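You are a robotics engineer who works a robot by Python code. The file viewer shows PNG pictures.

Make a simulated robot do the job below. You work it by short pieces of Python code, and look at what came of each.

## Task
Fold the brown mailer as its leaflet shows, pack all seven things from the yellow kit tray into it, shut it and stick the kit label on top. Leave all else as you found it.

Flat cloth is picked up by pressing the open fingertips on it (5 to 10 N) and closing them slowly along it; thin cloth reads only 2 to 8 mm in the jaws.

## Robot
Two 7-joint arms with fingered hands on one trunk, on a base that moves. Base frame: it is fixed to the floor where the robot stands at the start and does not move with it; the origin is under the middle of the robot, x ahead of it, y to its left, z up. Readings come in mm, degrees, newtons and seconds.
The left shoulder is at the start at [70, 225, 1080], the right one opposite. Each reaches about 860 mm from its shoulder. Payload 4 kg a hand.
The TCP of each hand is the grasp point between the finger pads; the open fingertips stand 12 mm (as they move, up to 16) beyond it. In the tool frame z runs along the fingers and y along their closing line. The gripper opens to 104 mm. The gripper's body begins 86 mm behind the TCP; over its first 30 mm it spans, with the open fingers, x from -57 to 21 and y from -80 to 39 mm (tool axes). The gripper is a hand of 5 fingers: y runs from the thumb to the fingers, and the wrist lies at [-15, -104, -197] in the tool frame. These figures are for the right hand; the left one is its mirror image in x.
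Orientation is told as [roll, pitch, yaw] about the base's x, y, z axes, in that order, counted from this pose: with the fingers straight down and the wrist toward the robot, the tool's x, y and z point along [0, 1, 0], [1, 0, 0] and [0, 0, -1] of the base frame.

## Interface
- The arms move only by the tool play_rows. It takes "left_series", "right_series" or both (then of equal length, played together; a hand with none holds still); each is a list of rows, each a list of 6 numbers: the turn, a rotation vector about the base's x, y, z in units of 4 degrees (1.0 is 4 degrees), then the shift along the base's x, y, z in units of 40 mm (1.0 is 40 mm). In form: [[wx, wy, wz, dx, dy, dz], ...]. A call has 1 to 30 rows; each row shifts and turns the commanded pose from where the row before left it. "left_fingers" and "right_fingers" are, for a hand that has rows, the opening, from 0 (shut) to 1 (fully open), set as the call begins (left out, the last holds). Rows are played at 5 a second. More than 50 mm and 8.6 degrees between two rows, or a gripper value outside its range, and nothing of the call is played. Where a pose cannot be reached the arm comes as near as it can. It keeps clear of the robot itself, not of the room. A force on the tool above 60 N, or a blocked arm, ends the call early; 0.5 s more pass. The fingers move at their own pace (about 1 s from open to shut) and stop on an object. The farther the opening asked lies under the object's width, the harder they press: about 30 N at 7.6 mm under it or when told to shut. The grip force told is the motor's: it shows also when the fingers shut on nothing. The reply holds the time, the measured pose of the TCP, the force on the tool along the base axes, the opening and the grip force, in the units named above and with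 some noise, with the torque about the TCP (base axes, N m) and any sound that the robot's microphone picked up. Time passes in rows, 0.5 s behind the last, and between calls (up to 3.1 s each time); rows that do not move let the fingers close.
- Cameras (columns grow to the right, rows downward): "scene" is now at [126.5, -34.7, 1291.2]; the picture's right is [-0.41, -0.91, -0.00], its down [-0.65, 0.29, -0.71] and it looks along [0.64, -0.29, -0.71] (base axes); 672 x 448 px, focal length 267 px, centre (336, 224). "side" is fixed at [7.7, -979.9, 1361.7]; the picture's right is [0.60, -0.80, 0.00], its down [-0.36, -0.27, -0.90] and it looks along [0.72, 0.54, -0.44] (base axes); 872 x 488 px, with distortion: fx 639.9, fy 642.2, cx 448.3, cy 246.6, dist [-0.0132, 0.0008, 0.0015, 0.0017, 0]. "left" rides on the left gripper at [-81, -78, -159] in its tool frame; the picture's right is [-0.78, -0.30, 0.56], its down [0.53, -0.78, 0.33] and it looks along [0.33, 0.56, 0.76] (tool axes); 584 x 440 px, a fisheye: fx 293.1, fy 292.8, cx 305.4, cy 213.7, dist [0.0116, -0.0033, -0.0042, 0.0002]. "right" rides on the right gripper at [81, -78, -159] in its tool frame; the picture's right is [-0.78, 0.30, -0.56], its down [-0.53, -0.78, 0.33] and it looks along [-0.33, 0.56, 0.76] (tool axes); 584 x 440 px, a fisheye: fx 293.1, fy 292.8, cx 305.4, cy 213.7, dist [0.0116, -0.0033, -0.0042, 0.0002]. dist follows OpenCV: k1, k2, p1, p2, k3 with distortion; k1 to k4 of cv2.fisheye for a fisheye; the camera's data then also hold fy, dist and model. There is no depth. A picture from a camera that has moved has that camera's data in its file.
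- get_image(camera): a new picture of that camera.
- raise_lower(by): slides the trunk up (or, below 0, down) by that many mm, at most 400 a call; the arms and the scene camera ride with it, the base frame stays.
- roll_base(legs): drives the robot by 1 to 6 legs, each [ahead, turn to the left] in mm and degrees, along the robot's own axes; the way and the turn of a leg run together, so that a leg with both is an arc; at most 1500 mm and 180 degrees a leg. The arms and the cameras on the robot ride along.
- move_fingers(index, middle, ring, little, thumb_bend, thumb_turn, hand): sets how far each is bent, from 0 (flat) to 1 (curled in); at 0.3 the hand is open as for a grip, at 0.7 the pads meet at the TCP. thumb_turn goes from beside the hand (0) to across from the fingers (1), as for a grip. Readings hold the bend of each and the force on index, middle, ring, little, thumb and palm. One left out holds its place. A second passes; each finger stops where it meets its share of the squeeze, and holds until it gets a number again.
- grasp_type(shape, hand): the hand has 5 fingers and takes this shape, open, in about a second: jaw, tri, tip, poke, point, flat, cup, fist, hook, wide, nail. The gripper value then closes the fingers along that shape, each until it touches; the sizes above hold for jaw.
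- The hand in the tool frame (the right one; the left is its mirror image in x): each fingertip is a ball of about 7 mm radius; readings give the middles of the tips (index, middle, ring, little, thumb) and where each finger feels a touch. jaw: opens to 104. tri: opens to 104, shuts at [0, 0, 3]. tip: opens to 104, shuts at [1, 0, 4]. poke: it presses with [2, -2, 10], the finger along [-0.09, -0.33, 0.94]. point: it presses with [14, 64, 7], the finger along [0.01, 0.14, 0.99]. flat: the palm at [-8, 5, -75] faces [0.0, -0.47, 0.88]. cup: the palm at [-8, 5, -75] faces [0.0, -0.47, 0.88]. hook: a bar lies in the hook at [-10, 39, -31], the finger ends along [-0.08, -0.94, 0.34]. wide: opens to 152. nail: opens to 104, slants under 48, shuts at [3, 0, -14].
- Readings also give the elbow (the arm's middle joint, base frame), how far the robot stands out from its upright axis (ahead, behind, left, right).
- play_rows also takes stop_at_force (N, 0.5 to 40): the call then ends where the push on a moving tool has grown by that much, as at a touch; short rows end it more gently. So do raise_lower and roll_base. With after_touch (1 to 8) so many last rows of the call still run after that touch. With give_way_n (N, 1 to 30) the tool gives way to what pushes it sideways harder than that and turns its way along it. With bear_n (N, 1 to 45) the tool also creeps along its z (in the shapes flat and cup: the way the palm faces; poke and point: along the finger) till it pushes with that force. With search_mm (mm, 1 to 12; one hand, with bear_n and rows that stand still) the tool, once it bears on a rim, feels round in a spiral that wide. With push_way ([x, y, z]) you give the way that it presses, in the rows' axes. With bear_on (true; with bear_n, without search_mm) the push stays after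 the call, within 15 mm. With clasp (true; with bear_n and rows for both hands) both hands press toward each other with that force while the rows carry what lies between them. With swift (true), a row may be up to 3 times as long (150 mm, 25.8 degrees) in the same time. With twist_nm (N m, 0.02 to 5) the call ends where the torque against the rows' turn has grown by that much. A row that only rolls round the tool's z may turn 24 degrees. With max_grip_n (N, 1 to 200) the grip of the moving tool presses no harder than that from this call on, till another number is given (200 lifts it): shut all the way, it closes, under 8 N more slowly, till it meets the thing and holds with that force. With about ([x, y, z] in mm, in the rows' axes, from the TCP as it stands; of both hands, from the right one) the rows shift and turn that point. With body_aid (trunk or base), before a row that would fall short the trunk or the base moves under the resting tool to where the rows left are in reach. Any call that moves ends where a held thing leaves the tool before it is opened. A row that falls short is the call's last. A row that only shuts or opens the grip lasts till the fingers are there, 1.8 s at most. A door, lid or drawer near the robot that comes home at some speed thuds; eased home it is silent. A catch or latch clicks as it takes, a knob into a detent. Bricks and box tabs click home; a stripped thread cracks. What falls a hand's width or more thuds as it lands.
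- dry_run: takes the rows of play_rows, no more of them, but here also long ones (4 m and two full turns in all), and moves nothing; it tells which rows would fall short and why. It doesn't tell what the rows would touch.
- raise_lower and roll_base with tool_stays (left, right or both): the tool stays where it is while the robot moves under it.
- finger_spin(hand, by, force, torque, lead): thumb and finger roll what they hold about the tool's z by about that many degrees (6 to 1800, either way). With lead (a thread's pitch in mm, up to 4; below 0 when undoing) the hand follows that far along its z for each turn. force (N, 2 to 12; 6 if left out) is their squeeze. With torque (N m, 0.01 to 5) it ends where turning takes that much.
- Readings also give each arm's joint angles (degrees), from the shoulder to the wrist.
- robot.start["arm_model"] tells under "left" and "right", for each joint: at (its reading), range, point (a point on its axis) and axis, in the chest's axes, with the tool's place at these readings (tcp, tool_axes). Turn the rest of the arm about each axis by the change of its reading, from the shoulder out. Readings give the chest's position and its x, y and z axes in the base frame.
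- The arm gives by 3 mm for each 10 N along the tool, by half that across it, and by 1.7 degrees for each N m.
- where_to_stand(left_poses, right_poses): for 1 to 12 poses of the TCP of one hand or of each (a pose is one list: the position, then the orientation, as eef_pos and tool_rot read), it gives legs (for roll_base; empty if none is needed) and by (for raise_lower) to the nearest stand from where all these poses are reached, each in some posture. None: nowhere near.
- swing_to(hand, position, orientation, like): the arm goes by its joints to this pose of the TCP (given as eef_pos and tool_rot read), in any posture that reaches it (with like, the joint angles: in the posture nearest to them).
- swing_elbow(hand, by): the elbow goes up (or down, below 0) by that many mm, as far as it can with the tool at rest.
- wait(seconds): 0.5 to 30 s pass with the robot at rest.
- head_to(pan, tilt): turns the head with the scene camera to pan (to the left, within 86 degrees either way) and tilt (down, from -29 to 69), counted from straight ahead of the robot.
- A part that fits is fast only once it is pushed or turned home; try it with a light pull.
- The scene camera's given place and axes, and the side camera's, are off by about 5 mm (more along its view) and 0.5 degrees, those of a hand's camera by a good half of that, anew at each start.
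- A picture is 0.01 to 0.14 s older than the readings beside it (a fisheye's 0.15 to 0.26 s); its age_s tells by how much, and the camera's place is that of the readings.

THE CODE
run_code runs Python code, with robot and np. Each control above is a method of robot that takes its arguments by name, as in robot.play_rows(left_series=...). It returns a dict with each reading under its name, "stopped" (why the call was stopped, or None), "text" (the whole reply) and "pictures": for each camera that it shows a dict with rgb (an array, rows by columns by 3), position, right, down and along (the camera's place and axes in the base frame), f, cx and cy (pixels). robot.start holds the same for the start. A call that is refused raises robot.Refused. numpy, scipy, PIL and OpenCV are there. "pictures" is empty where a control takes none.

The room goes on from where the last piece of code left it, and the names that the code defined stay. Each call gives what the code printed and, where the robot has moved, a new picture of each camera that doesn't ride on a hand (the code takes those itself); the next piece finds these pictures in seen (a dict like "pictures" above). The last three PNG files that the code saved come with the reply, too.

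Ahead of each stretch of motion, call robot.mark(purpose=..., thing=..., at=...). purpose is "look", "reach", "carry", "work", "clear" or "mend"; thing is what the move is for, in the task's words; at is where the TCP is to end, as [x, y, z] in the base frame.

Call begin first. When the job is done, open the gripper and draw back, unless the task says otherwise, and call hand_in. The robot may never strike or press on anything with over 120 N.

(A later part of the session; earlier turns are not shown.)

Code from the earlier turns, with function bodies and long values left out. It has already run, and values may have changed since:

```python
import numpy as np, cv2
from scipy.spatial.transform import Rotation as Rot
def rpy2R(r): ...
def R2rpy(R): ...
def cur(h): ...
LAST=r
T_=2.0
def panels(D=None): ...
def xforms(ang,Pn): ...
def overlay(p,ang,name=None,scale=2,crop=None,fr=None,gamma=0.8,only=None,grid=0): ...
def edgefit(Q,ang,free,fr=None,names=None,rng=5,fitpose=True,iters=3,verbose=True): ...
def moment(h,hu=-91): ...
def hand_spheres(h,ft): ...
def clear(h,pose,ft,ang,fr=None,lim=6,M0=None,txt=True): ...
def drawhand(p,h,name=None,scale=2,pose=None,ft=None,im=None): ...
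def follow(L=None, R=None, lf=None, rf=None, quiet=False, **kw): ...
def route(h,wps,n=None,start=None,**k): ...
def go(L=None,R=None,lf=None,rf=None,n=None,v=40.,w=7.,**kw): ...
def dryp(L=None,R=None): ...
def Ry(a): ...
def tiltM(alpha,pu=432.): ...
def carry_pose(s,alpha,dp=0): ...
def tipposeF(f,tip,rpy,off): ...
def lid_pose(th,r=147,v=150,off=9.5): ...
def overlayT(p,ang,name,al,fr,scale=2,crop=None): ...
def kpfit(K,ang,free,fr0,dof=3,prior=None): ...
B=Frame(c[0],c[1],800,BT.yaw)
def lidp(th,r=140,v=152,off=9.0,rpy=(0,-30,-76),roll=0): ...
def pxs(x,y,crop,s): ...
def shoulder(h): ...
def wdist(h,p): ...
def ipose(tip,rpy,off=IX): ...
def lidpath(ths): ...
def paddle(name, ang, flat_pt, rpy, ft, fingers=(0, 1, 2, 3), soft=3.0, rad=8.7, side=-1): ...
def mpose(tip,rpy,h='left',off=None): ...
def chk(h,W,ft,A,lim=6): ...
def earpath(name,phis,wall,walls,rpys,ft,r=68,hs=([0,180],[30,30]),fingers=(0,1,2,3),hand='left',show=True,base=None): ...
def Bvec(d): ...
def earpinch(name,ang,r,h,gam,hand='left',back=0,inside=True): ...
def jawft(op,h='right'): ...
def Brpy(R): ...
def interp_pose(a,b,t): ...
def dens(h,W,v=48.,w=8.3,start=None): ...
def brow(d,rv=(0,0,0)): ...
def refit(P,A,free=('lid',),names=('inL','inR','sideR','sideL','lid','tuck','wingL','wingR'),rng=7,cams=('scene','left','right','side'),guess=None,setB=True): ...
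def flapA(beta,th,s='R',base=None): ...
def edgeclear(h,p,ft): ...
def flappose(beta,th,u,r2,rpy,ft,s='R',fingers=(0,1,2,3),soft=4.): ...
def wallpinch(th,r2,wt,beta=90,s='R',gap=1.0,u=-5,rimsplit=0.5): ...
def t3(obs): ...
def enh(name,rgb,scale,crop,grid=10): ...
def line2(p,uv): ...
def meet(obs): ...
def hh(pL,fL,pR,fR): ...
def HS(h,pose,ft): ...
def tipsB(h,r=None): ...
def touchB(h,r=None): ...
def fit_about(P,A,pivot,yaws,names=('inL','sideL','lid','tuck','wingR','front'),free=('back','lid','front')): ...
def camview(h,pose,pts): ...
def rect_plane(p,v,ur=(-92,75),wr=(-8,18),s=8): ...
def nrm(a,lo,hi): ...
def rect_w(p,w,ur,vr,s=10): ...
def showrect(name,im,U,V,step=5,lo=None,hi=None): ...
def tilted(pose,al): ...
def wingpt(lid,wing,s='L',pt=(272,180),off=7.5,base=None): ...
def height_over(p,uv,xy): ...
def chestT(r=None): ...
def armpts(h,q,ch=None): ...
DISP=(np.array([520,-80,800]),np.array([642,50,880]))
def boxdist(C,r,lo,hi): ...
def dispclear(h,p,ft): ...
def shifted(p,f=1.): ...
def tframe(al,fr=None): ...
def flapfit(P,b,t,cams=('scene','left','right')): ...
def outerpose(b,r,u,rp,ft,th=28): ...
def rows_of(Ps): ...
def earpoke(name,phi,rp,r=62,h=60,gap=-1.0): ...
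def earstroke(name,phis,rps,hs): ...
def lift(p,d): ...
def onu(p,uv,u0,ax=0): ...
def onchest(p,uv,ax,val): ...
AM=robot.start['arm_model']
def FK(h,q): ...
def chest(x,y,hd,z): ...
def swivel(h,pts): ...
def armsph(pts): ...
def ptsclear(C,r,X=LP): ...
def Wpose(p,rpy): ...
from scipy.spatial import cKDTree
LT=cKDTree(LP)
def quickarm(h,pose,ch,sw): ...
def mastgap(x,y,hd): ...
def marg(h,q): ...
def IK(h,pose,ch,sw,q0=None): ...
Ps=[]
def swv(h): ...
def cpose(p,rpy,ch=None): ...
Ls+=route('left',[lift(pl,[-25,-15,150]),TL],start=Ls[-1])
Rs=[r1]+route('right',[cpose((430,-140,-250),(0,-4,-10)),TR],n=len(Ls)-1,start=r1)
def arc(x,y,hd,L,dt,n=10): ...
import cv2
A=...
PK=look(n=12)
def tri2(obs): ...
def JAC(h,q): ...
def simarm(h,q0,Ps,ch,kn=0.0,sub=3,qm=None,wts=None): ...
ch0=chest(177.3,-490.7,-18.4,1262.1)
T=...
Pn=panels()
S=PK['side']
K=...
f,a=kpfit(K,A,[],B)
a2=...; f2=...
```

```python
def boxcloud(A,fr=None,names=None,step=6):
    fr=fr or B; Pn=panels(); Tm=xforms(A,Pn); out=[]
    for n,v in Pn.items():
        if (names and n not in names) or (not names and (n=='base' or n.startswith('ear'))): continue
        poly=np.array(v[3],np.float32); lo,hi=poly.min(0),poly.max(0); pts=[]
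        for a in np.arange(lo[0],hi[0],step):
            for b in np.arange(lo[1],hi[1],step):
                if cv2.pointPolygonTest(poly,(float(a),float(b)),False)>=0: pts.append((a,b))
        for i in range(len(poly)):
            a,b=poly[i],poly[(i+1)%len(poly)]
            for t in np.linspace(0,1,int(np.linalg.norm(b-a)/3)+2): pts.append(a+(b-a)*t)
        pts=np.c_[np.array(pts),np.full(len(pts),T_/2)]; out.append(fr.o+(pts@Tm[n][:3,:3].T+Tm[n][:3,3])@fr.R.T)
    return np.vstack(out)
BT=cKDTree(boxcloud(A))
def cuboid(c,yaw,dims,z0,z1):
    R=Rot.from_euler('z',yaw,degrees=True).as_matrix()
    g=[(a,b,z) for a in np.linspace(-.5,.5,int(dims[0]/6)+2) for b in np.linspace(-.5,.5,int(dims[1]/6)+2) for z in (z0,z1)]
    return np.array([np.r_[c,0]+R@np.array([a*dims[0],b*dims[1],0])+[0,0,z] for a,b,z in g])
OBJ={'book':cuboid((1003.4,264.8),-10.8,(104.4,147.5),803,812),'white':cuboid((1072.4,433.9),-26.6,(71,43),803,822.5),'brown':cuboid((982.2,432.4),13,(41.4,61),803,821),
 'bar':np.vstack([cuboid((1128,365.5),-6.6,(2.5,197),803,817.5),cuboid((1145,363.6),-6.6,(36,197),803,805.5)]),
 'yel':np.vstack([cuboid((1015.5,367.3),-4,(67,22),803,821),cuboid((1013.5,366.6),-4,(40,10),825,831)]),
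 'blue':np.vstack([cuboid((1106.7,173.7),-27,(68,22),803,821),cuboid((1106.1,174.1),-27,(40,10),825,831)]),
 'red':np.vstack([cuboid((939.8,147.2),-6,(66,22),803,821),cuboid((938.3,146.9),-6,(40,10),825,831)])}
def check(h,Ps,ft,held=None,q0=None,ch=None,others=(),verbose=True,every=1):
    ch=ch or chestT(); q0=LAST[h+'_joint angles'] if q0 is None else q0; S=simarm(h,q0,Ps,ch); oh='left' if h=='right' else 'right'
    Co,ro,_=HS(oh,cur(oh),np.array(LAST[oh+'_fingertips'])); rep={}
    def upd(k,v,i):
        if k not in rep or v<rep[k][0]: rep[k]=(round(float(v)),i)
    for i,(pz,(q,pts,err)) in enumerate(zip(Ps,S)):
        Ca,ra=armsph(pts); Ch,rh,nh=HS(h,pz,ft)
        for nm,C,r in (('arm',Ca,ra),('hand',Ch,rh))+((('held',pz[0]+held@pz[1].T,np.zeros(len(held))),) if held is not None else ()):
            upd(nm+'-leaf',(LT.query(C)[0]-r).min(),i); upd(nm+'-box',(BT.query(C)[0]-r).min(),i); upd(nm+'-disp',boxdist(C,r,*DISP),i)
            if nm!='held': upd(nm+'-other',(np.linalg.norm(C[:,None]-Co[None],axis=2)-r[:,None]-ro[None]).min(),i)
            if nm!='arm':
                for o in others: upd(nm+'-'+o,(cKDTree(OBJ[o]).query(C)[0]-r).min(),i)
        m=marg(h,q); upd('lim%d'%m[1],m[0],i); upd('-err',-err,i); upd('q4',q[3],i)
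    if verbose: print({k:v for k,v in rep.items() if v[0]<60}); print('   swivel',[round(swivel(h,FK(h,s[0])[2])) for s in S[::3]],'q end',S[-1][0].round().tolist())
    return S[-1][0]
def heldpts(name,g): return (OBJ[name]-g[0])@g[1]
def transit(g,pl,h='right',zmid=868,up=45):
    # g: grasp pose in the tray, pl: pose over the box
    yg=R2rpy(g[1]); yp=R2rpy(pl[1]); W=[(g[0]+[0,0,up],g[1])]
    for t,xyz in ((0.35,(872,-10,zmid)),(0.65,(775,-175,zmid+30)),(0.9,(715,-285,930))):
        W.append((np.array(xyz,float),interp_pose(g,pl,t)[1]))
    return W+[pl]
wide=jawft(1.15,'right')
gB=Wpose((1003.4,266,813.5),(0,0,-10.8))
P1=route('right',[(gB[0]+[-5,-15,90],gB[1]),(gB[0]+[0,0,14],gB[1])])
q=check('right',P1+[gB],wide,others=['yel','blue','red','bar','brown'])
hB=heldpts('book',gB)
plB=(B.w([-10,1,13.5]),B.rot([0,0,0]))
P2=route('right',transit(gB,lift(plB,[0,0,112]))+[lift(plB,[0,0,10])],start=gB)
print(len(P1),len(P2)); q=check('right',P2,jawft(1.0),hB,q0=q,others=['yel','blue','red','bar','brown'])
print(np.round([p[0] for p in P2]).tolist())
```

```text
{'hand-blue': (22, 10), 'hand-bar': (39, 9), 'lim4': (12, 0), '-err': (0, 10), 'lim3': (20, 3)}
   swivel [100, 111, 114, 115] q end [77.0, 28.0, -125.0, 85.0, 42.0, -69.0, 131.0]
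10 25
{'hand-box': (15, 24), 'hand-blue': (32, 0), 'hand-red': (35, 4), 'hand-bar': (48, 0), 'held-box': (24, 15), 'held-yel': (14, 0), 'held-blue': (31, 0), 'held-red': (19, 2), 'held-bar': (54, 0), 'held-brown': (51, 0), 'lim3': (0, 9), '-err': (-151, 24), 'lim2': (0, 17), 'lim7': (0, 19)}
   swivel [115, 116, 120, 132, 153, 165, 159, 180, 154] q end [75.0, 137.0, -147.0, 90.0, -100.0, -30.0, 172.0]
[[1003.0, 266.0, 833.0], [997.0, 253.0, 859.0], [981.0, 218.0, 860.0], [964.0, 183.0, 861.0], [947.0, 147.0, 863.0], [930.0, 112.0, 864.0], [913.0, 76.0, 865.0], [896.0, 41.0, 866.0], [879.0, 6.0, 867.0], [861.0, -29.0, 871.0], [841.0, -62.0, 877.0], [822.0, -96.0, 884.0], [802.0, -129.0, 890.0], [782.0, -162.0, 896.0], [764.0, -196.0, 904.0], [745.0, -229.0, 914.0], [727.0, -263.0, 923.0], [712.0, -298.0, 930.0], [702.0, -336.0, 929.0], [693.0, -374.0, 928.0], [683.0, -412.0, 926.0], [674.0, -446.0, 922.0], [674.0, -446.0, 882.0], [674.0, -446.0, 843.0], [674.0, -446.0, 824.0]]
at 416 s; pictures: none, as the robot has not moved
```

```python
def Bp(uvw,rpy=(0,0,0)): return (B.w(uvw),B.rot(list(rpy)))
def gpose(c,yaw,z,pitch=0,xo=-2.5):
    R=rpy2R([0,pitch,yaw]); return (np.array([c[0],c[1],z],float)-R@np.array([xo,0,3.]),R)   # c,z: where the pinch point between the tips goes
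JOB=[('book',gpose((1003.4,264.8),-10.8,810.6,xo=-8),(-10,0,2.6),0,1.15),
     ('bar',gpose((1128,352),-6.6,813.5,-10),(46,0,10),0,0.25),
     ('white',gpose((1072.4,433.9),63.4,814.5),(6,38,11.6),0,0.6),
     ('brown',gpose((982.2,432.4),13,814),(6,-36,11.6),0,0.58),
     ('yel',gpose((1015.5,367.3),86,813.5),(-46,-36,11.6),0,0.4),
     ('blue',gpose((1106.7,173.7),63,813.5),(-46,36,11.6),0,0.4),
     ('red',gpose((939.8,147.2),-6,816,xo=1),(-15,96,2.6),0,0.75)]
def placepose(name,g,uvw,psi):
    # object's bottom centre goes to uvw; the hand's yaw becomes psi in the box frame
    O=OBJ[name]; c=np.r_[(O[:,:2].max(0)+O[:,:2].min(0))/2,803.] if name!='bar' else np.array([1128,365.5,803.])
    D=Rot.from_euler('z',B.yaw+psi-R2rpy(g[1])[2],degrees=True).as_matrix(); return (B.w(uvw)+D@(g[0]-c),D@g[1])
def over(pl,w=125): l=B.l(pl[0]); return (B.w([l[0]-(8 if l[0]>20 else 0),l[1],w]),pl[1])
def outpath(g,pl,start=None): return route('right',transit(g,over(pl))+[lift(pl,[0,0,8])],start=start or g)
def backpath(pl,g,start=None,hov=12):
    W=transit(g,over(pl),up=60)[::-1]; return route('right',W+[(g[0]+[0,0,hov],g[1])],start=start or pl)
for sw0 in (35,50,65):
    g=JOB[0][1]; q,e,_=IK('right',g,chestT(),sw0); print('=====',sw0,q.round())
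    for i,(n,g,uvw,psi,op) in enumerate(JOB):
        pl=placepose(n,g,uvw,psi); rest=[j[0] for j in JOB[i+1:]]
        print(n,'out',end=' '); q=check('right',outpath(g,pl)+[pl],jawft(op-0.12),heldpts(n,g),q0=q)
        if i<6: print(n,'back',end=' '); q=check('right',backpath(pl,JOB[i+1][1])+[JOB[i+1][1]],jawft(JOB[i+1][4]),q0=q)
```

```text
swivel [0, 2, 5, 12, 28, 49, 68, 75, 75, 73] q end [-55.0, -1.0, 74.0, 91.0, 79.0, -48.0, -45.0]
white back {'arm-leaf': (-45, 27), 'hand-box': (33, 4), 'lim1': (2, 2), '-err': (-3, 18), 'lim2': (0, 17), 'lim4': (5, 10)}
   swivel [74, 75, 72, 55, 21, -11, -27, -28, -25, -23] q end [28.0, -21.0, 1.0, 61.0, -41.0, -59.0, 37.0]
brown out {'arm-leaf': (-45, 0), 'arm-disp': (48, 7), 'hand-box': (34, 21), 'held-box': (30, 20), 'lim2': (0, 1), '-err': (-10, 19), 'lim4': (4, 15), 'lim1': (0, 18)}
   swivel [-23, -24, -21, -10, 16, 53, 81, 79, 78, 75] q end [-56.0, 8.0, 78.0, 73.0, 91.0, -51.0, -58.0]
brown back {'arm-leaf': (33, 29), 'hand-box': (33, 6), 'lim1': (0, 2), '-err': (0, 29), 'lim4': (12, 13), 'lim6': (38, 22), 'lim2': (31, 29)}
   swivel [74, 77, 79, 76, 67, 52, 37, 26, 20, 17] q end [32.0, 9.0, -13.0, 60.0, 42.0, -65.0, -50.0]
yel out {'arm-leaf': (35, 0), 'hand-box': (7, 28), 'held-box': (31, 21), 'lim2': (32, 0), '-err': (-2, 19), 'lim6': (40, 4), 'lim4': (13, 13), 'lim1': (0, 18)}
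   swivel [17, 21, 28, 40, 56, 72, 80, 79, 77, 75] q end [-57.0, 2.0, 81.0, 75.0, 93.0, -54.0, -64.0]
yel back {'hand-box': (3, 0), 'lim1': (0, 2), '-err': (0, 26), 'lim4': (10, 11), 'lim6': (39, 21), 'lim2': (43, 26)}
   swivel [75, 78, 78, 73, 60, 40, 28, 23, 20] q end [21.0, 21.0, 6.0, 68.0, 43.0, -65.0, -46.0]
blue out {'hand-box': (7, 24), 'held-box': (29, 16), 'lim2': (44, 0), '-err': (-1, 19), 'lim6': (41, 3), 'lim4': (10, 10), 'lim1': (0, 17)}
   swivel [20, 24, 29, 41, 62, 75, 79, 78, 77] q end [-57.0, -7.0, 76.0, 92.0, 85.0, -49.0, -53.0]
blue back {'arm-leaf': (-38, 18), 'hand-box': (-8, 0), 'lim1': (0, 2), '-err': (-3, 15), 'lim2': (0, 14), 'lim4': (3, 10)}
   swivel [77, 79, 73, 54, 14, -18, -27, -28] q end [-4.0, -22.0, 19.0, 111.0, -31.0, -63.0, 18.0]
red out {'arm-leaf': (-40, 1), 'hand-box': (21, 17), 'held-box': (24, 19), 'lim2': (0, 0), '-err': (-7, 13), 'lim4': (3, 8), 'lim1': (0, 12)}
   swivel [-28, -18, 10, 53, 80, 79, 78] q end [-57.0, -9.0, 68.0, 102.0, 74.0, -43.0, -40.0]
===== 50 [ 31.  25. -51.  83.   2. -86.  89.]
book out {'hand-box': (13, 25), 'held-box': (21, 15), 'lim6': (20, 2), '-err': (-151, 25), 'lim4': (3, 11), 'lim7': (0, 14), 'lim3': (0, 20)}
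   swivel [50, 56, 73, 115, 178, -142, -136, -170, 153] q end [78.0, 139.0, -147.0, 89.0, -100.0, -28.0, 172.0]
book back {'hand-box': (34, 6), 'lim3': (0, 0), '-err': (-136, 0), 'q4': (40, 29), 'lim7': (0, 5)}
   swivel [155, 179, 169, 170, 158, 130, 116, 112, 112, 111] q end [68.0, 10.0, -116.0, 40.0, 41.0, -56.0, 109.0]
bar out {'arm-leaf': (58, 11), 'hand-leaf': (51, 13), 'hand-box': (9, 29), 'held-box': (11, 29), 'lim3': (0, 13), '-err': (-142, 29), 'q4': (45, 0)}
   swivel [111, 112, 113, 117, 133, 172, -160, -148, -167, 154] q end [83.0, 138.0, -147.0, 82.0, -102.0, -34.0, 172.0]
bar back {'hand-box': (-1, 0), 'lim3': (0, 0), '-err': (-186, 27), 'q4': (34, 30), 'lim2': (0, 7), 'lim4': (15, 16)}
   swivel [151, 171, 163, 156, 155, 136, 119, 116, 123, 145, 145] q end [77.0, 6.0, -147.0, 34.0, -12.0, 14.0, 142.0]
white out {'hand-box': (33, 22), 'held-box': (29, 22), 'lim3': (0, 0), '-err': (-134, 3), 'q4': (40, 0), 'lim2': (0, 19)}
   swivel [145, 142, 134, 128, 127, 134, 140, 144, 138, 134] q end [91.0, 147.0, -145.0, 93.0, 0.0, 8.0, 73.0]
white back {'hand-box': (33, 4), 'lim2': (0, 0), '-err': (-102, 5), 'lim3': (0, 9)}
   swivel [137, 143, 136, 132, 129, 125, 115, 112, 111, 110] q end [73.0, 8.0, -119.0, 61.0, 45.0, -57.0, 106.0]
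brown out {'hand-box': (34, 21), 'held-box': (30, 20), 'lim3': (0, 12), '-err': (-170, 29), 'lim2': (0, 20), 'lim7': (0, 22)}
   swivel [110, 111, 113, 119, 132, 148, 159, 153, -177, 164] q end [74.0, 132.0, -147.0, 83.0, -100.0, -34.0, 172.0]
brown back {'hand-box': (33, 6), 'lim3': (0, 0), '-err': (-155, 0), 'lim7': (0, 6), 'lim4': (12, 12), 'lim2': (53, 29)}
   swivel [161, -175, -179, 175, 166, 144, 118, 102, 98, 93] q end [61.0, 30.0, -91.0, 60.0, 96.0, -30.0, -33.0]
yel out {'hand-box': (7, 28), 'held-box': (31, 21), 'lim3': (0, 20), '-err': (-189, 28), 'lim4': (12, 14), 'lim7': (2, 19)}
   swivel [92, 99, 104, 121, 149, 173, -176, 180, 178, 157] q end [74.0, 139.0, -147.0, 86.0, -104.0, -36.0, 172.0]
yel back {'hand-box': (3, 0), 'lim3': (0, 0), '-err': (-177, 0), 'lim4': (10, 11)}
   swivel [159, 179, 176, 173, 164, 141, 119, 112, 113] q end [65.0, 53.0, -105.0, 68.0, 109.0, -17.0, -28.0]
blue out {'hand-box': (7, 24), 'held-box': (29, 16), 'lim3': (0, 17), '-err': (-134, 24), 'lim4': (10, 10)}
   swivel [113, 115, 120, 141, 166, 176, 174, 166, 150] q end [77.0, 146.0, -147.0, 97.0, -102.0, -26.0, 172.0]
blue back {'hand-box': (-8, 0), 'lim3': (0, 0), '-err': (-121, 0), 'lim4': (3, 10)}
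   swivel [154, 172, 170, 167, 142, 119, 110, 112] q end [71.0, 49.0, -124.0, 111.0, 22.0, -76.0, 134.0]
red out {'hand-box': (21, 17), 'held-box': (24, 19), 'lim3': (2, 12), '-err': (-95, 19), 'lim4': (3, 8), 'lim2': (0, 14)}
   swivel [111, 116, 134, 161, 170, 164, 143] q end [85.0, 147.0, -147.0, 104.0, -87.0, -14.0, 165.0]
===== 65 [ 40.  30. -67.  83.  12. -85. 100.]
book out {'hand-box': (13, 25), 'held-box': (21, 15), 'lim6': (22, 2), '-err': (-151, 25), 'lim4': (3, 11), 'lim7': (0, 15), 'lim3': (0, 19)}
   swivel [65, 71, 86, 119, 172, -150, -147, 179, 153] q end [78.0, 139.0, -147.0, 89.0, -100.0, -28.0, 172.0]
book back {'hand-box': (34, 6), 'lim3': (0, 0), '-err': (-136, 0), 'q4': (40, 29), 'lim7': (0, 5)}
   swivel [155, 179, 169, 170, 158, 130, 116, 112, 112, 111] q end [68.0, 10.0, -116.0, 40.0, 41.0, -56.0, 109.0]
bar out {'arm-leaf': (58, 11), 'hand-leaf': (51, 13), 'hand-box': (9, 29), 'held-box': (11, 29), 'lim3': (0, 13), '-err': (-142, 29), 'q4': (45, 0)}
   swivel [111, 112, 113, 117, 133, 172, -160, -148, -167, 154] q end [83.0, 138.0, -147.0, 82.0, -102.0, -34.0, 172.0]
bar back {'hand-box': (-1, 0), 'lim3': (0, 0), '-err': (-186, 27), 'q4': (34, 30), 'lim2': (0, 7), 'lim4': (15, 16)}
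   swivel [151, 171, 163, 156, 155, 136, 119, 116, 123, 145, 145] q end [77.0, 6.0, -147.0, 34.0, -12.0, 14.0, 142.0]
white out {'hand-box': (33, 22), 'held-box': (29, 22), 'lim3': (0, 0), '-err': (-134, 3), 'q4': (40, 0), 'lim2': (0, 19)}
   swivel [145, 142, 134, 128, 127, 134, 140, 144, 138, 134] q end [91.0, 147.0, -145.0, 93.0, 0.0, 8.0, 73.0]
white back {'hand-box': (33, 4), 'lim2': (0, 0), '-err': (-102, 5), 'lim3': (0, 9)}
   swivel [137, 143, 136, 132, 129, 125, 115, 112, 111, 110] q end [73.0, 8.0, -119.0, 61.0, 45.0, -57.0, 106.0]
brown out {'hand-box': (34, 21), 'held-box': (30, 20), 'lim3': (0, 12), '-err': (-170, 29), 'lim2': (0, 20), 'lim7': (0, 22)}
   swivel [110, 111, 113, 119, 132, 148, 159, 153, -177, 164] q end [74.0, 132.0, -147.0, 83.0, -100.0, -34.0, 172.0]
brown back {'hand-box': (33, 6), 'lim3': (0, 0), '-err': (-155, 0), 'lim7': (0, 6), 'lim4': (12, 12), 'lim2': (53, 29)}
   swivel [161, -175, -179, 175, 166, 144, 118, 102, 98, 93] q end [61.0, 30.0, -91.0, 60.0, 96.0, -30.0, -33.0]
yel out {'hand-box': (7, 28), 'held-box': (31, 21), 'lim3': (0, 20), '-err': (-189, 28), 'lim4': (12, 14), 'lim7': (2, 19)}
   swivel [92, 99, 104, 121, 149, 173, -176, 180, 178, 157] q end [74.0, 139.0, -147.0, 86.0, -104.0, -36.0, 172.0]
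yel back {'hand-box': (3, 0), 'lim3': (0, 0), '-err': (-177, 0), 'lim4': (10, 11)}
   swivel [159, 179, 176, 173, 164, 141, 119, 112, 113] q end [65.0, 53.0, -105.0, 68.0, 109.0, -17.0, -28.0]
blue out {'hand-box': (7, 24), 'held-box': (29, 16), 'lim3': (0, 17), '-err': (-134, 24), 'lim4': (10, 10)}
   swivel [113, 115, 120, 141, 166, 176, 174, 166, 150] q end [77.0, 146.0, -147.0, 97.0, -102.0, -26.0, 172.0]
blue back {'hand-box': (-8, 0), 'lim3': (0, 0), '-err': (-121, 0), 'lim4': (3, 10)}
   swivel [154, 172, 170, 167, 142, 119, 110, 112] q end [71.0, 49.0, -124.0, 111.0, 22.0, -76.0, 134.0]
red out {'hand-box': (21, 17), 'held-box': (24, 19), 'lim3': (2, 12), '-err': (-95, 19), 'lim4': (3, 8), 'lim2': (0, 14)}
   swivel [111, 116, 134, 161, 170, 164, 143] q end [85.0, 147.0, -147.0, 104.0, -87.0, -14.0, 165.0]
at 416 s; pictures: none, as the robot has not moved
```

```python
def rod(a,t):
    K=np.array([[0,-a[2],a[1]],[a[2],0,-a[0]],[-a[1],a[0],0]]); return np.eye(3)+np.sin(t)*K+(1-np.cos(t))*K@K
AMP={h:(np.array(AM[h]['point']),np.array(AM[h]['axis'])/np.linalg.norm(AM[h]['axis'],axis=1)[:,None],np.array(AM[h]['at']),np.array(AM[h]['tcp']),np.array(AM[h]['tool_axes']).T) for h in AM}
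AMK={h:[(np.array([[0,-a[2],a[1]],[a[2],0,-a[0]],[-a[1],a[0],0]]),) for a in AMP[h][1]] for h in AM}
AMK={h:[(k[0],k[0]@k[0]) for k in AMK[h]] for h in AM}
I3=np.eye(3)
def JAC(h,q):
    Pp,Ax,at,tcp,TA=AMP[h]; M=I3; t=np.zeros(3); ax=np.empty((7,3)); pt=np.empty((7,3)); th=np.radians(np.asarray(q)-at); s,c=np.sin(th),1-np.cos(th)
    for i in range(7):
        p=Pp[i]; pt[i]=M@p+t; ax[i]=M@Ax[i]; K,K2=AMK[h][i]; M=M@(I3+s[i]*K+c[i]*K2); t=pt[i]-M@p
    x=M@tcp+t; d=x-pt; J=np.empty((6,7)); J[0]=(ax[:,1]*d[:,2]-ax[:,2]*d[:,1])/300; J[1]=(ax[:,2]*d[:,0]-ax[:,0]*d[:,2])/300; J[2]=(ax[:,0]*d[:,1]-ax[:,1]*d[:,0])/300; J[3:]=ax.T
    return x,M@TA,J,pt
def FK(h,q): x,R,J,pt=JAC(h,q); return x,R,pt
ch=chestT()
def jline(qa,qb,n=10,h='right'):
    out=[]
    for t in np.linspace(0,1,n+1):
        q=qa+(qb-qa)*t; x,R,pt=FK(h,q); out.append(((ch[0]+ch[1]@x,ch[1]@R),ch[0]+pt@ch[1].T,q))
    return out
n,g,uvw,psi,op=JOB[0]; pl=placepose(n,g,uvw,psi)
for swa,swb in ((60,55),(60,30),(40,55)):
    qa=IK('right',(g[0]+[0,0,80],g[1]),ch,swa)[0]; qb=IK('right',over(pl,150),ch,swb,q0=[-45,5,90,90,70,-60,-45])[0]
    print(swa,swb,qa.round(),qb.round())
    for pz,pts,q in jline(qa,qb,8):
        Ch,rh,_=HS('right',pz,jawft(1)); Ca,ra=armsph(pts)
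        print('   ',pz[0].round(),R2rpy(pz[1]).round(),'sw',round(swivel('right',pts)),'elbow',pts[3].round(),'hand-box',round((BT.query(Ch)[0]-rh).min()),'leaf',round((LT.query(Ch)[0]-rh).min()),round((LT.query(Ca)[0]-ra).min()))
```

```text
60 55 [ 42.  32. -59.  95.  14. -96.  93.] [-51.  -1.  99.  99.  76. -74. -42.]
    [1005.  273.  894.] [ -0.   0. -11.] sw 60 elbow [ 860.  -31. 1089.] hand-box 517 leaf 132 119
    [964. 278. 876.] [ 4. 17. -4.] sw 45 elbow [ 820.  -38. 1048.] hand-box 503 leaf 151 98
    [941. 259. 862.] [14. 29.  5.] sw 32 elbow [ 771.  -53. 1015.] hand-box 449 leaf 141 86
    [932. 210. 845.] [28. 34. 13.] sw 24 elbow [715. -73. 992.] hand-box 365 leaf 140 90
    [924. 126. 822.] [38. 32. 15.] sw 22 elbow [653. -97. 981.] hand-box 252 leaf 142 110
    [903.   7. 802.] [40. 27. 10.] sw 28 elbow [ 588. -122.  985.] hand-box 114 leaf 146 136
    [ 855. -140.  802.] [34. 19.  1.] sw 40 elbow [ 522. -146. 1006.] hand-box 5 leaf 224 164
    [ 777. -298.  845.] [20. 10. -8.] sw 51 elbow [ 458. -165. 1042.] hand-box -7 leaf 335 186
    [ 676. -439.  950.] [ -0.   0. -12.] sw 55 elbow [ 401. -177. 1093.] hand-box 59 leaf 408 199
60 30 [ 42.  32. -59.  95.  14. -96.  93.] [-34.   5. 115.  99.  62. -92. -49.]
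    [1005.  273.  894.] [ -0.   0. -11.] sw 60 elbow [ 860.  -31. 1089.] hand-box 517 leaf 132 119
    [994. 269. 902.] [ 3. 14. -6.] sw 45 elbow [ 829.  -36. 1057.] hand-box 505 leaf 180 103
    [997. 237. 904.] [11. 24. -0.] sw 32 elbow [ 793.  -48. 1028.] hand-box 450 leaf 205 91
    [1003.  172.  896.] [21. 28.  6.] sw 22 elbow [ 750.  -64. 1005.] hand-box 362 leaf 226 88
    [999.  75. 878.] [29. 27.  8.] sw 16 elbow [702. -84. 989.] hand-box 245 leaf 235 97
    [970. -48. 858.] [32. 22.  6.] sw 17 elbow [ 649. -106.  983.] hand-box 103 leaf 238 115
    [ 907. -186.  853.] [28. 15. -0.] sw 22 elbow [ 592. -127.  987.] hand-box -32 leaf 291 138
    [ 806. -323.  879.] [17.  7. -7.] sw 28 elbow [ 533. -146. 1002.] hand-box -11 leaf 354 160
    [ 676. -439.  950.] [ -0.   0. -12.] sw 30 elbow [ 476. -160. 1029.] hand-box 59 leaf 408 180
40 55 [ 30.  23. -40.  95.  -1. -98.  78.] [-51.  -1.  99.  99.  76. -74. -42.]
    [1005.  273.  894.] [ -0.   0. -11.] sw 40 elbow [ 807.  -14. 1036.] hand-box 517 leaf 132 78
    [974. 243. 855.] [ 2. 17. -6.] sw 29 elbow [ 764.  -30. 1009.] hand-box 475 leaf 156 70
    [947. 198. 824.] [10. 29. -1.] sw 21 elbow [717. -51. 989.] hand-box 401 leaf 140 75
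    [925. 134. 798.] [21. 35.  5.] sw 18 elbow [665. -74. 978.] hand-box 306 leaf 132 93
    [900.  47. 778.] [29. 34.  7.] sw 21 elbow [611. -99. 978.] hand-box 190 leaf 127 118
    [866. -63. 772.] [31. 29.  3.] sw 31 elbow [ 555. -124.  989.] hand-box 62 leaf 163 146
    [ 817. -190.  790.] [27. 21. -3.] sw 44 elbow [ 500. -146. 1013.] hand-box 14 leaf 259 170
    [ 752. -321.  846.] [ 16.  11. -10.] sw 52 elbow [ 448. -165. 1048.] hand-box -7 leaf 343 188
    [ 676. -439.  950.] [ -0.   0. -12.] sw 55 elbow [ 401. -177. 1093.] hand-box 59 leaf 408 199
at 416 s; pictures: none, as the robot has not moved
```

```python
import time
def rv_(R):
    v=np.array([R[2,1]-R[1,2],R[0,2]-R[2,0],R[1,0]-R[0,1]])/2; s=np.linalg.norm(v); return v*(np.arctan2(s,(np.trace(R)-1)/2)/s if s>1e-9 else 1)
def simarm(h,q0,Ps,ch,sub=2):
    c,Rc=ch; q=np.array(q0,float); rg=np.array(AM[h]['range']); out=[]; x,R,J,pt=JAC(h,q); E6=1e-5*np.eye(6)
    for pz in Ps:
        p=Rc.T@(pz[0]-c); Rt=Rc.T@pz[1]
        for f in [1/(sub-k) for k in range(sub)]+[1]:
            e=np.r_[(p-x)/300,rv_(Rt@R.T)]*f; dq=np.degrees(J.T@np.linalg.solve(J@J.T+E6,e))
            bad=((q+dq<rg[:,0])|(q+dq>rg[:,1]))
            if bad.any():
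                d0=np.where(bad,np.clip(q+dq,rg[:,0],rg[:,1])-q,0); J2=J*~bad; dq=d0+np.degrees(J2.T@np.linalg.solve(J2@J2.T+E6*30,e-J@np.radians(d0)))
            q=np.clip(q+dq,rg[:,0],rg[:,1]); x,R,J,pt=JAC(h,q)
        out.append((q.copy(),c+pt@Rc.T,np.linalg.norm(p-x)))
    return out
from scipy.interpolate import CubicSpline
def spline(W,n):
    # W: rows of x,y,z,roll,pitch,yaw
    W=np.array(W,float); d=np.r_[0,np.cumsum(np.linalg.norm(np.diff(W*[1,1,1,4,4,4],axis=0),axis=1))]; V=CubicSpline(d,W,bc_type='natural')(np.linspace(0,d[-1],n+1))
    return [(v[:3],rpy2R(v[3:])) for v in V[1:]],d[-1]
SH={op:hand_spheres('right',jawft(op))[0] for op in (1.0,)}[1.0]
hBk=heldpts('book',JOB[0][1]); hBk=hBk[np.random.default_rng(0).choice(len(hBk),120,replace=False)]; hBar=heldpts('bar',JOB[1][1])[::12]
SALL=np.vstack([SH,np.c_[np.vstack([hBk,hBar]),np.zeros(len(hBk)+len(hBar))]])
RG=np.array(AM['right']['range'])
def cost(W,q0,ch,n=14,rep=False):
    Ps,L=spline(W,n); S=simarm('right',q0,Ps,ch); c=0; info=[]
    C=np.vstack([p+SALL[:,:3]@R.T for p,R in Ps]); r=np.tile(SALL[:,3],len(Ps))
    db=(BT.query(C,distance_upper_bound=100)[0]-r).min(); dl=(LT.query(C,distance_upper_bound=150)[0]-r).min(); dd=boxdist(C,r,*DISP); dt=(C[:,2]-r).min()-818
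    Ca=[armsph(s[1]) for s in S]; ra=np.concatenate([a[1] for a in Ca]); Ca=np.vstack([a[0] for a in Ca]); da=min((LT.query(Ca,distance_upper_bound=200)[0]-ra).min(),(BT.query(Ca,distance_upper_bound=200)[0]-ra).min(),boxdist(Ca,ra,*DISP))
    Q=np.array([s[0] for s in S]); m=np.minimum(Q-RG[:,0],RG[:,1]-Q).min(0); err=max(s[2] for s in S)
    c=max(0,30-db)**2+max(0,55-dl)**2+max(0,35-dd)**2+max(0,25-dt)**2+max(0,55-da)**2+4*(np.maximum(0,9-m)**2).sum()+err**2+max(0,Q[:,1].max()-60)**2+0.15*L+0.1*np.abs(np.diff(Q,axis=0)).sum()
    if rep: print('box',round(min(db,99)),'leaf',round(min(dl,150)),'disp',dd,'tab',round(dt),'arm',round(da),'marg',m.round(),'err',round(err),'L',round(L),'sw',[round(swivel('right',s[1])) for s in S],'qend',Q[-1].round())
    return c
def wrow(p): return np.r_[p[0],R2rpy(p[1])]
g=JOB[0][1]; a=wrow((g[0]+[0,0,50],g[1])); b=wrow(over(placepose('book',g,JOB[0][2],0),130))
t0=time.time(); rng=np.random.default_rng(1); BEST={}
for sw0 in (55,):
    q0=IK('right',(g[0]+[0,0,50],g[1]),ch,sw0)[0]
    x=np.array([[930,60,870,0,0,-11],[800,-140,890,0,0,-11],[715,-295,935,0,0,-11]],float); f=cost([a,*x,b],q0,ch); sg=np.array([25,25,15,6,8,12.]); k=0
    while time.time()-t0<70:
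        y=x+rng.normal(size=x.shape)*sg*(rng.random(x.shape)<0.35)*rng.choice([0.3,1,2]); fy=cost([a,*y,b],q0,ch); k+=1
        if fy<f: x,f=y,fy
    print(k,round(f),x.round()); cost([a,*x,b],q0,ch,rep=True); BEST[sw0]=x
```

```text
1531 577 [[ 935.  120.  898.   16.   13.  -51.]
 [ 824. -147.  899.   -0.   20.  -77.]
 [ 676. -366.  966.   -6.   10.    5.]]
box 27 leaf 128 disp 106.0 tab 28 arm 92 marg [ 0. 19. 58.  8. 82. 10. 21.] err 0 L 1111 sw [54, 54, 56, 62, 75, 90, 89, 82, 77, 75, 73, 73, 71, 67] qend [-58.  -2.  89.  98.  82. -64. -42.]
at 416 s; pictures: none, as the robot has not moved
```

```python
def opt(a,b,q0,ch,x,T=15,sg=(25,25,15,0,0,0),seed=0):
    rng=np.random.default_rng(seed); x=np.array(x,float); f=cost([a,*x,b],q0,ch); t0=time.time(); sg=np.array(sg,float)
    while time.time()-t0<T:
        y=x+rng.normal(size=x.shape)*sg*(rng.random(x.shape)<0.4)*rng.choice([0.3,1,2]); fy=cost([a,*y,b],q0,ch)
        if fy<f: x,f=y,fy
    print('  ',round(f),x.round().astype(int).tolist()); print('  ',end=' '); cost([a,*x,b],q0,ch,rep=True); return x
x0=[[930,60,870,0,0,-11],[800,-140,890,0,0,-11],[715,-295,935,0,0,-11]]
for cfg,sw0 in (((416,128,35,1380),55),((416,128,35,1340),45),((416,128,20,1300),50),((416,128,20,1340),55),((440,145,20,1340),55),((416,128,8,1300),55)):
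    c_=chest(*cfg); q0,e,pts=IK('right',(g[0]+[0,0,50],g[1]),c_,sw0); print(cfg,sw0,round(e),ptsclear(*armsph(pts)))
    opt(a,b,q0,c_,x0,T=14)
```

```text
(416, 128, 35, 1380) 55 0 122.0
   5181 [[971, 165, 870, 0, 0, -11], [742, -113, 899, 0, 0, -11], [598, -249, 942, 0, 0, -11]]
   box 32 leaf 55 disp 35.0 tab 30 arm 79 marg [  0.  57.  65.  12. 103.  23.   0.] err 63 L 883 sw [60, 67, 75, 87, 103, 128, 168, -150, -125, -115, -116, -118, -124, -134] qend [-66.  81. -56. 102. -47. -75. 172.]
(416, 128, 35, 1340) 45 0 96.0
   7048 [[870, 72, 956, 0, 0, -11], [645, -123, 965, 0, 0, -11], [587, -226, 947, 0, 0, -11]]
   box 30 leaf 57 disp 58.0 tab 54 arm 58 marg [  0.  54.  51.   0. 100.  12.   0.] err 73 L 908 sw [48, 53, 59, 67, 78, 96, -162, -114, -107, -105, -109, -113, -119, -127] qend [-66.  85. -62. 109. -47. -83. 172.]
(416, 128, 20, 1300) 50 0 90.0
   7356 [[945, 51, 866, 0, 0, -11], [786, -180, 910, 0, 0, -11], [698, -410, 934, 0, 0, -11]]
   box 15 leaf 97 disp 112.0 tab 25 arm 93 marg [61. 10. 17.  4. 84. 27.  0.] err 24 L 798 sw [53, 56, 61, 68, 76, 87, 104, 127, 152, 171, -179, -180, 156, 149] qend [  62.  137. -130.  108.  -80.   -8.  172.]
(416, 128, 20, 1340) 55 0 102.0
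   6535 [[1025, -61, 872, 0, 0, -11], [739, -162, 884, 0, 0, -11], [737, -306, 954, 0, 0, -11]]
   box 29 leaf 94 disp 65.0 tab 23 arm 107 marg [56. 13.  8.  9. 97. 37.  0.] err 22 L 947 sw [61, 67, 74, 81, 88, 97, 107, 122, 148, 171, -177, -171, 172, 146] qend [  73.  134. -139.  104.  -52.   -8.  139.]
(440, 145, 20, 1340) 55 0 115.0
   7659 [[922, 23, 866, 0, 0, -11], [750, -136, 901, 0, 0, -11], [716, -389, 954, 0, 0, -11]]
   box 29 leaf 55 disp 59.0 tab 26 arm 97 marg [57.  4.  7.  5. 74. 30.  0.] err 9 L 829 sw [59, 63, 70, 77, 86, 97, 117, 149, 176, -172, -167, 178, 136, 155] qend [  67.  133. -140.  100.   62.   17.   27.]
(416, 128, 8, 1300) 55 0 76.0
   4363 [[930, 45, 889, 0, 0, -11], [820, -174, 923, 0, 0, -11], [719, -278, 928, 0, 0, -11]]
   box 23 leaf 150 disp 119.0 tab 32 arm 96 marg [86. 23. 31.  6. 92. 27.  7.] err 0 L 800 sw [56, 58, 61, 65, 71, 79, 89, 102, 118, 136, 151, 158, 157, 145] qend [  54.  124. -116.  112.  -72.   -6.  165.]
at 416 s; pictures: none, as the robot has not moved
```

```python
def plain(a,b,ts=(0.3,0.62,0.85),via=((925,50,870),(805,-140,892),(715,-295,935))):
    return [np.r_[v,a[3:]+(b[3:]-a[3:])*t] for v,t in zip(via,ts)]
JOB=[('book',gpose((1003.4,264.8),-10.8,810.6,xo=-8),(5,0,2.6),-90,1.15),
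     ('bar',gpose((1128,352),-6.6,813.5,-10),(42,0,11.6),0,0.25),
     ('white',gpose((1072.4,433.9),63.4,814.5),(4,0,11.6),-0,0.6),
     ('brown',gpose((982.2,432.4),103,814),(-12,84,2.6),0,0.78),
     ('yel',gpose((1015.5,367.3),86,813.5),(-48,25,11.6),0,0.4),
     ('blue',gpose((1106.7,173.7),63,813.5),(-5,-72,2.6),-90,0.4),
     ('red',gpose((939.8,147.2),-6,816,xo=1),(-48,-50,11.6),-90,0.75)]
for n,g,uvw,psi,op in JOB:
    a=wrow((g[0]+[0,0,50],g[1])); b=wrow(over(placepose(n,g,uvw,psi),130)); print(n)
    for sw0 in (25,45,65):
        q0,e,pts=IK('right',(g[0]+[0,0,50],g[1]),ch,sw0); print('  ',sw0,round(e),ptsclear(*armsph(pts)),end=' ')
        cost([a,*plain(a,b),b],q0,ch,n=12,rep=True)
```

```text
book
   25 0 43.0 box 4 leaf 94 disp 83.0 tab 28 arm 62 marg [  0.  27.  77.   1. 139.   8.  72.] err 0 L 885 sw [26, 28, 30, 33, 38, 44, 53, 66, 76, 78, 78, 78] qend [-65.  10.  70. 113.  25. -85.  89.]
   45 0 85.0 box 4 leaf 94 disp 83.0 tab 28 arm 93 marg [  0.  27.  77.   1. 139.   6.  34.] err 0 L 885 sw [47, 50, 54, 61, 69, 80, 94, 84, 78, 78, 78, 78] qend [-65.  10.  70. 113.  25. -85.  89.]
   65 0 122.0 box 4 leaf 94 disp 83.0 tab 28 arm 93 marg [  0.  27.  77.   0. 136.   0.   0.] err 102 L 885 sw [67, 71, 76, 84, 95, 112, 128, 82, 79, 78, 78, 78] qend [-65.  10.  70. 113.  25. -85.  89.]
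bar
   25 0 44.0 box 13 leaf 66 disp 103.0 tab 28 arm 40 marg [ 0.  4. 66.  4. 65. 30. 83.] err 7 L 949 sw [27, 30, 34, 42, 57, 82, 78, 84, 82, 81, 80, 77] qend [-64.   3.  81.  91.  99. -47. -51.]
   45 0 73.0 box 13 leaf 66 disp 103.0 tab 28 arm 69 marg [17.  0.  0.  6. 81. 26.  0.] err 31 L 949 sw [48, 52, 58, 69, 88, 122, 171, -150, -140, -162, 166, 157] qend [  69.  147. -147.  103.  -83.  -27.  172.]
   65 0 101.0 box 13 leaf 66 disp 103.0 tab 28 arm 69 marg [58.  0.  0.  6. 81. 26.  0.] err 31 L 949 sw [68, 71, 77, 86, 102, 130, 169, -156, -140, -161, 165, 157] qend [  69.  147. -147.  103.  -83.  -27.  172.]
white
   25 0 65.0 box 25 leaf 93 disp 91.0 tab 30 arm 63 marg [  0.  13.  65.  10.  76.  51. 132.] err 0 L 1026 sw [29, 35, 42, 51, 61, 71, 83, 81, 80, 79, 78, 76] qend [-66.   1.  82.  96.  88. -56. -40.]
   45 0 89.0 box 25 leaf 93 disp 91.0 tab 30 arm 87 marg [  0.  13.  65.  10.  76.  59. 114.] err 5 L 1026 sw [51, 57, 67, 82, 104, 82, 88, 81, 80, 79, 78, 76] qend [-66.   1.  82.  96.  88. -56. -40.]
   65 0 113.0 box 25 leaf 93 disp 91.0 tab 30 arm 80 marg [56.  0.  0. 10. 72. 48.  0.] err 498 L 1026 sw [71, 77, 85, 98, 117, 142, 166, -170, -150, -174, 101, 118] qend [  91.  147. -131.  104.  -92.   35.  172.]
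brown
   25 0 56.0 box 20 leaf 93 disp 90.0 tab 30 arm 64 marg [  0.  14.  69.  14.  82.  42. 124.] err 0 L 992 sw [29, 35, 42, 50, 57, 62, 69, 77, 80, 79, 78, 78] qend [-65.  -9.  78. 114.  78. -53. -29.]
   45 0 84.0 box 20 leaf 93 disp 90.0 tab 30 arm 86 marg [38.  0.  0. 14. 77. 54.  0.] err 119 L 992 sw [51, 58, 69, 85, 111, 121, 123, 127, 135, 144, 154, 164] qend [  58.  147. -146.  117.  -80.  -23.  172.]
   65 0 113.0 box 20 leaf 93 disp 90.0 tab 30 arm 111 marg [84.  0.  1. 14. 74. 66.  0.] err 13 L 992 sw [71, 79, 89, 102, 119, 137, 151, 166, 179, -173, 169, 164] qend [  58.  147. -146.  117.  -80.  -23.  172.]
yel
   25 0 56.0 box 19 leaf 109 disp 88.0 tab 30 arm 79 marg [  0.  13.  64.  12.  75.  45. 128.] err 0 L 963 sw [29, 35, 42, 49, 56, 63, 73, 82, 79, 78, 78, 78] qend [-66.  -8.  83. 103.  89. -56. -44.]
   45 0 93.0 box 19 leaf 109 disp 88.0 tab 30 arm 84 marg [  0.  13.  64.  12.  75.  57. 128.] err 0 L 963 sw [51, 60, 72, 89, 99, 96, 85, 81, 79, 78, 78, 78] qend [-66.  -8.  83. 103.  89. -56. -44.]
   65 0 126.0 box 19 leaf 109 disp 88.0 tab 30 arm 107 marg [55.  0.  0. 12. 56. 50.  0.] err 138 L 963 sw [72, 81, 93, 110, 133, 154, 175, -166, -150, 179, 141, 166] qend [  57.  147. -147.  113.  -80.  -22.  172.]
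blue
   25 0 95.0 box 8 leaf 93 disp 107.0 tab 30 arm 57 marg [ 24.   5.  54.   0. 130.  25. 116.] err 1 L 1093 sw [26, 23, 19, 16, 17, 23, 31, 39, 44, 47, 47, 46] qend [-42.   8.  93. 101.  13. -85.  56.]
   45 0 132.0 box 8 leaf 93 disp 107.0 tab 30 arm 104 marg [  6.  17.  67.   0. 122.  30.  97.] err 1 L 1093 sw [49, 48, 45, 42, 44, 49, 56, 63, 68, 70, 70, 70] qend [-60.   9.  80. 101.  25. -79.  73.]
   65 0 160.0 box 8 leaf 93 disp 107.0 tab 30 arm 85 marg [  0.  22.  71.   0. 117.  32.  72.] err 1 L 1093 sw [74, 77, 79, 82, 87, 93, 83, 79, 78, 78, 78, 77] qend [-65.  10.  76. 101.  28. -76.  79.]
red
   25 0 54.0 box 11 leaf 94 disp 84.0 tab 32 arm 54 marg [  0.  21.  71.   1. 137.  11.  85.] err 0 L 833 sw [23, 22, 22, 26, 32, 43, 55, 63, 69, 73, 76, 78] qend [-66.   1.  76. 109.  27. -76.  77.]
   45 0 87.0 box 11 leaf 94 disp 84.0 tab 32 arm 88 marg [  0.  22.  71.   1. 137.   6.  60.] err 0 L 833 sw [44, 44, 46, 50, 58, 70, 81, 79, 78, 78, 78, 78] qend [-66.   1.  76. 109.  27. -76.  78.]
   65 0 98.0 box 11 leaf 94 disp 84.0 tab 32 arm 82 marg [  0.  22.  71.   1. 137.   9.  18.] err 20 L 833 sw [66, 68, 74, 84, 105, 110, 83, 79, 78, 78, 78, 78] qend [-66.   1.  76. 109.  27. -76.  78.]
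at 416 s; pictures: none, as the robot has not moved
```

```python
Bsave=(B.o[0],B.o[1],B.yaw)
JOB=[('book',gpose((1003.4,264.8),-10.8,810.6,xo=-8),(-10,0,2.6),0,1.15),
     ('bar',gpose((1128,352),-6.6,813.5,-10),(46,0,10),0,0.25),
     ('white',gpose((1072.4,433.9),63.4,814.5),(6,38,11.6),0,0.6),
     ('brown',gpose((982.2,432.4),13,814),(6,-36,11.6),0,0.58),
     ('yel',gpose((1015.5,367.3),86,813.5),(-46,-36,11.6),0,0.4),
     ('blue',gpose((1106.7,173.7),63,813.5),(-46,36,11.6),0,0.4),
     ('red',gpose((939.8,147.2),-6,816,xo=1),(-15,96,2.6),0,0.75)]
def transit(g,pl,up=45):
    a=g[0]+[0,0,up]; mid=B.w([-15,215,128]); return [(a,g[1]),(mid,interp_pose(g,pl,0.7)[1]),pl]
def cyc(sw0,verbose=False):
    g=JOB[0][1]; q,e,_=IK('right',g,chestT(),sw0); o=[]
    for i,(n,g,uvw,psi,op) in enumerate(JOB):
        pl=placepose(n,g,uvw,psi)
        for Ps in [outpath(g,pl)+[pl]]+([backpath(pl,JOB[i+1][1])+[JOB[i+1][1]]] if i<6 else []):
            S=simarm('right',q,Ps,ch); Q=np.array([s[0] for s in S]); q=Q[-1]; m=np.minimum(Q-RG[:,0],RG[:,1]-Q).min(0); Ca=[armsph(s[1]) for s in S]; ra=np.concatenate([a[1] for a in Ca]); Ca=np.vstack([a[0] for a in Ca])
            o.append('%s sw%d m%d(%d) q2 %d lf%d bx%d e%d'%(n[:3],swivel('right',S[-1][1]),m.min(),m.argmin()+1,Q[:,1].max(),(LT.query(Ca)[0]-ra).min(),(BT.query(Ca)[0]-ra).min(),max(s[2] for s in S)))
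    print(sw0,' | '.join(o))
for bx in [(940,-220,-12),(980,-170,-8),(960,-140,-15)]:
    B.set(bx[0],bx[1],800,bx[2]); BT=cKDTree(boxcloud(A)); print(bx)
    for sw0 in (45,70,110): cyc(sw0)
B.set(Bsave[0],Bsave[1],800,Bsave[2]); BT=cKDTree(boxcloud(A))
```

```text
(940, -220, -12)
45 boo sw163 m9(7) q2 116 lf79 bx87 e1 | boo sw42 m9(7) q2 116 lf60 bx106 e0 | bar sw164 m0(7) q2 115 lf63 bx75 e0 | bar sw142 m0(1) q2 147 lf171 bx95 e207 | whi sw159 m0(1) q2 147 lf191 bx99 e192 | whi sw135 m0(1) q2 147 lf146 bx118 e210 | bro sw170 m0(1) q2 147 lf148 bx98 e196 | bro sw156 m0(1) q2 147 lf200 bx118 e245 | yel sw177 m0(1) q2 147 lf200 bx107 e158 | yel sw-170 m0(1) q2 147 lf201 bx37 e335 | blu sw166 m0(1) q2 147 lf199 bx52 e276 | blu sw154 m0(1) q2 147 lf130 bx125 e85 | red sw144 m0(1) q2 147 lf135 bx93 e69
70 boo sw158 m13(4) q2 113 lf121 bx87 e0 | boo sw69 m13(4) q2 113 lf88 bx106 e0 | bar sw159 m12(4) q2 111 lf95 bx75 e0 | bar sw70 m14(4) q2 111 lf102 bx95 e0 | whi sw149 m16(4) q2 111 lf110 bx99 e0 | whi sw64 m14(4) q2 111 lf76 bx118 e0 | bro sw159 m14(4) q2 116 lf82 bx98 e0 | bro sw73 m17(4) q2 116 lf122 bx118 e0 | yel sw168 m13(7) q2 118 lf128 bx107 e0 | yel sw87 m13(4) q2 118 lf170 bx82 e0 | blu sw157 m12(4) q2 113 lf174 bx84 e0 | blu sw78 m11(4) q2 112 lf96 bx125 e0 | red sw140 m13(4) q2 106 lf97 bx93 e0
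110 boo sw147 m0(3) q2 123 lf126 bx87 e0 | boo sw98 m6(3) q2 116 lf114 bx106 e0 | bar sw151 m0(3) q2 116 lf124 bx75 e0 | bar sw103 m5(3) q2 116 lf124 bx95 e0 | whi sw137 m0(3) q2 116 lf136 bx99 e0 | whi sw100 m6(3) q2 115 lf82 bx118 e0 | bro sw137 m0(3) q2 123 lf82 bx98 e0 | bro sw101 m7(3) q2 121 lf149 bx118 e0 | yel sw149 m0(3) q2 127 lf157 bx107 e0 | yel sw106 m6(3) q2 124 lf181 bx82 e0 | blu sw151 m12(4) q2 115 lf186 bx85 e0 | blu sw98 m11(4) q2 115 lf96 bx125 e0 | red sw140 m13(4) q2 107 lf97 bx93 e0
(980, -170, -8)
45 boo sw147 m17(4) q2 114 lf79 bx87 e1 | boo sw142 m0(1) q2 147 lf173 bx106 e197 | bar sw149 m0(1) q2 147 lf148 bx75 e183 | bar sw142 m0(1) q2 147 lf177 bx94 e207 | whi sw140 m0(1) q2 147 lf200 bx99 e192 | whi sw135 m0(1) q2 147 lf160 bx118 e210 | bro sw158 m0(1) q2 147 lf161 bx98 e196 | bro sw157 m0(1) q2 147 lf201 bx117 e219 | yel sw179 m0(1) q2 147 lf201 bx107 e149 | yel sw78 m0(1) q2 147 lf201 bx56 e541 | blu sw171 m0(1) q2 147 lf190 bx109 e480 | blu sw174 m0(1) q2 147 lf173 bx126 e93 | red sw-165 m0(1) q2 147 lf178 bx158 e80
70 boo sw145 m17(4) q2 108 lf121 bx87 e0 | boo sw68 m17(4) q2 107 lf88 bx106 e0 | bar sw146 m17(4) q2 106 lf95 bx75 e0 | bar sw72 m18(4) q2 106 lf103 bx94 e0 | whi sw136 m20(4) q2 104 lf112 bx99 e0 | whi sw66 m19(4) q2 104 lf79 bx118 e0 | bro sw148 m19(4) q2 111 lf82 bx98 e0 | bro sw77 m20(4) q2 111 lf127 bx117 e0 | yel sw155 m16(4) q2 114 lf134 bx107 e0 | yel sw92 m16(4) q2 113 lf174 bx56 e0 | blu sw143 m14(4) q2 107 lf178 bx59 e0 | blu sw81 m14(4) q2 106 lf96 bx125 e0 | red sw127 m17(4) q2 98 lf97 bx93 e0
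110 boo sw141 m0(3) q2 115 lf127 bx87 e0 | boo sw107 m4(3) q2 111 lf120 bx106 e0 | bar sw145 m0(3) q2 111 lf130 bx75 e0 | bar sw114 m3(3) q2 110 lf130 bx94 e0 | whi sw135 m0(3) q2 109 lf144 bx99 e1 | whi sw107 m3(3) q2 109 lf82 bx118 e0 | bro sw135 m0(3) q2 118 lf82 bx98 e0 | bro sw107 m7(3) q2 114 lf153 bx117 e0 | yel sw82 m0(3) q2 146 lf161 bx107 e93 | yel sw132 m0(3) q2 145 lf188 bx55 e0 | blu sw85 m0(1) q2 147 lf192 bx59 e748 | blu sw85 m0(1) q2 147 lf201 bx340 e642 | red sw85 m0(1) q2 147 lf201 bx340 e631
(960, -140, -15)
45 boo sw137 m15(4) q2 114 lf79 bx87 e1 | boo sw142 m0(1) q2 147 lf170 bx105 e197 | bar sw137 m0(1) q2 147 lf144 bx79 e183 | bar sw142 m0(1) q2 147 lf168 bx96 e207 | whi sw159 m0(1) q2 147 lf193 bx108 e192 | whi sw135 m0(1) q2 147 lf164 bx118 e210 | bro sw154 m0(1) q2 147 lf164 bx98 e196 | bro sw135 m0(1) q2 147 lf200 bx18 e577 | yel sw162 m0(1) q2 147 lf190 bx2 e501 | yel sw-166 m0(1) q2 147 lf185 bx1 e332 | blu sw95 m0(1) q2 147 lf176 bx28 e219 | blu sw56 m3(1) q2 76 lf95 bx125 e0 | red sw97 m15(4) q2 85 lf97 bx93 e29
70 boo sw139 m15(4) q2 104 lf121 bx87 e0 | boo sw68 m15(4) q2 103 lf87 bx105 e0 | bar sw142 m17(4) q2 104 lf94 bx75 e0 | bar sw72 m17(4) q2 104 lf103 bx95 e0 | whi sw130 m18(4) q2 100 lf112 bx99 e0 | whi sw66 m17(4) q2 100 lf79 bx118 e0 | bro sw146 m17(4) q2 109 lf83 bx98 e0 | bro sw78 m17(4) q2 109 lf128 bx117 e0 | yel sw152 m11(4) q2 110 lf135 bx107 e0 | yel sw93 m11(4) q2 111 lf174 bx50 e0 | blu sw134 m9(4) q2 101 lf176 bx55 e0 | blu sw81 m9(4) q2 101 lf96 bx125 e0 | red sw118 m16(4) q2 92 lf97 bx93 e0
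110 boo sw142 m0(3) q2 110 lf126 bx87 e0 | boo sw112 m2(3) q2 108 lf123 bx105 e0 | bar sw145 m0(3) q2 110 lf134 bx75 e0 | bar sw127 m0(3) q2 109 lf136 bx95 e0 | whi sw135 m0(3) q2 105 lf148 bx99 e0 | whi sw111 m1(3) q2 105 lf82 bx118 e0 | bro sw137 m0(3) q2 118 lf82 bx98 e0 | bro sw108 m5(3) q2 114 lf154 bx117 e15 | yel sw81 m0(1) q2 147 lf157 bx123 e355 | yel sw37 m0(1) q2 147 lf157 bx82 e273 | blu sw68 m0(1) q2 147 lf157 bx90 e322 | blu sw167 m0(1) q2 147 lf150 bx156 e304 | red sw-178 m0(1) q2 147 lf147 bx137 e76
at 416 s; pictures: none, as the robot has not moved
```

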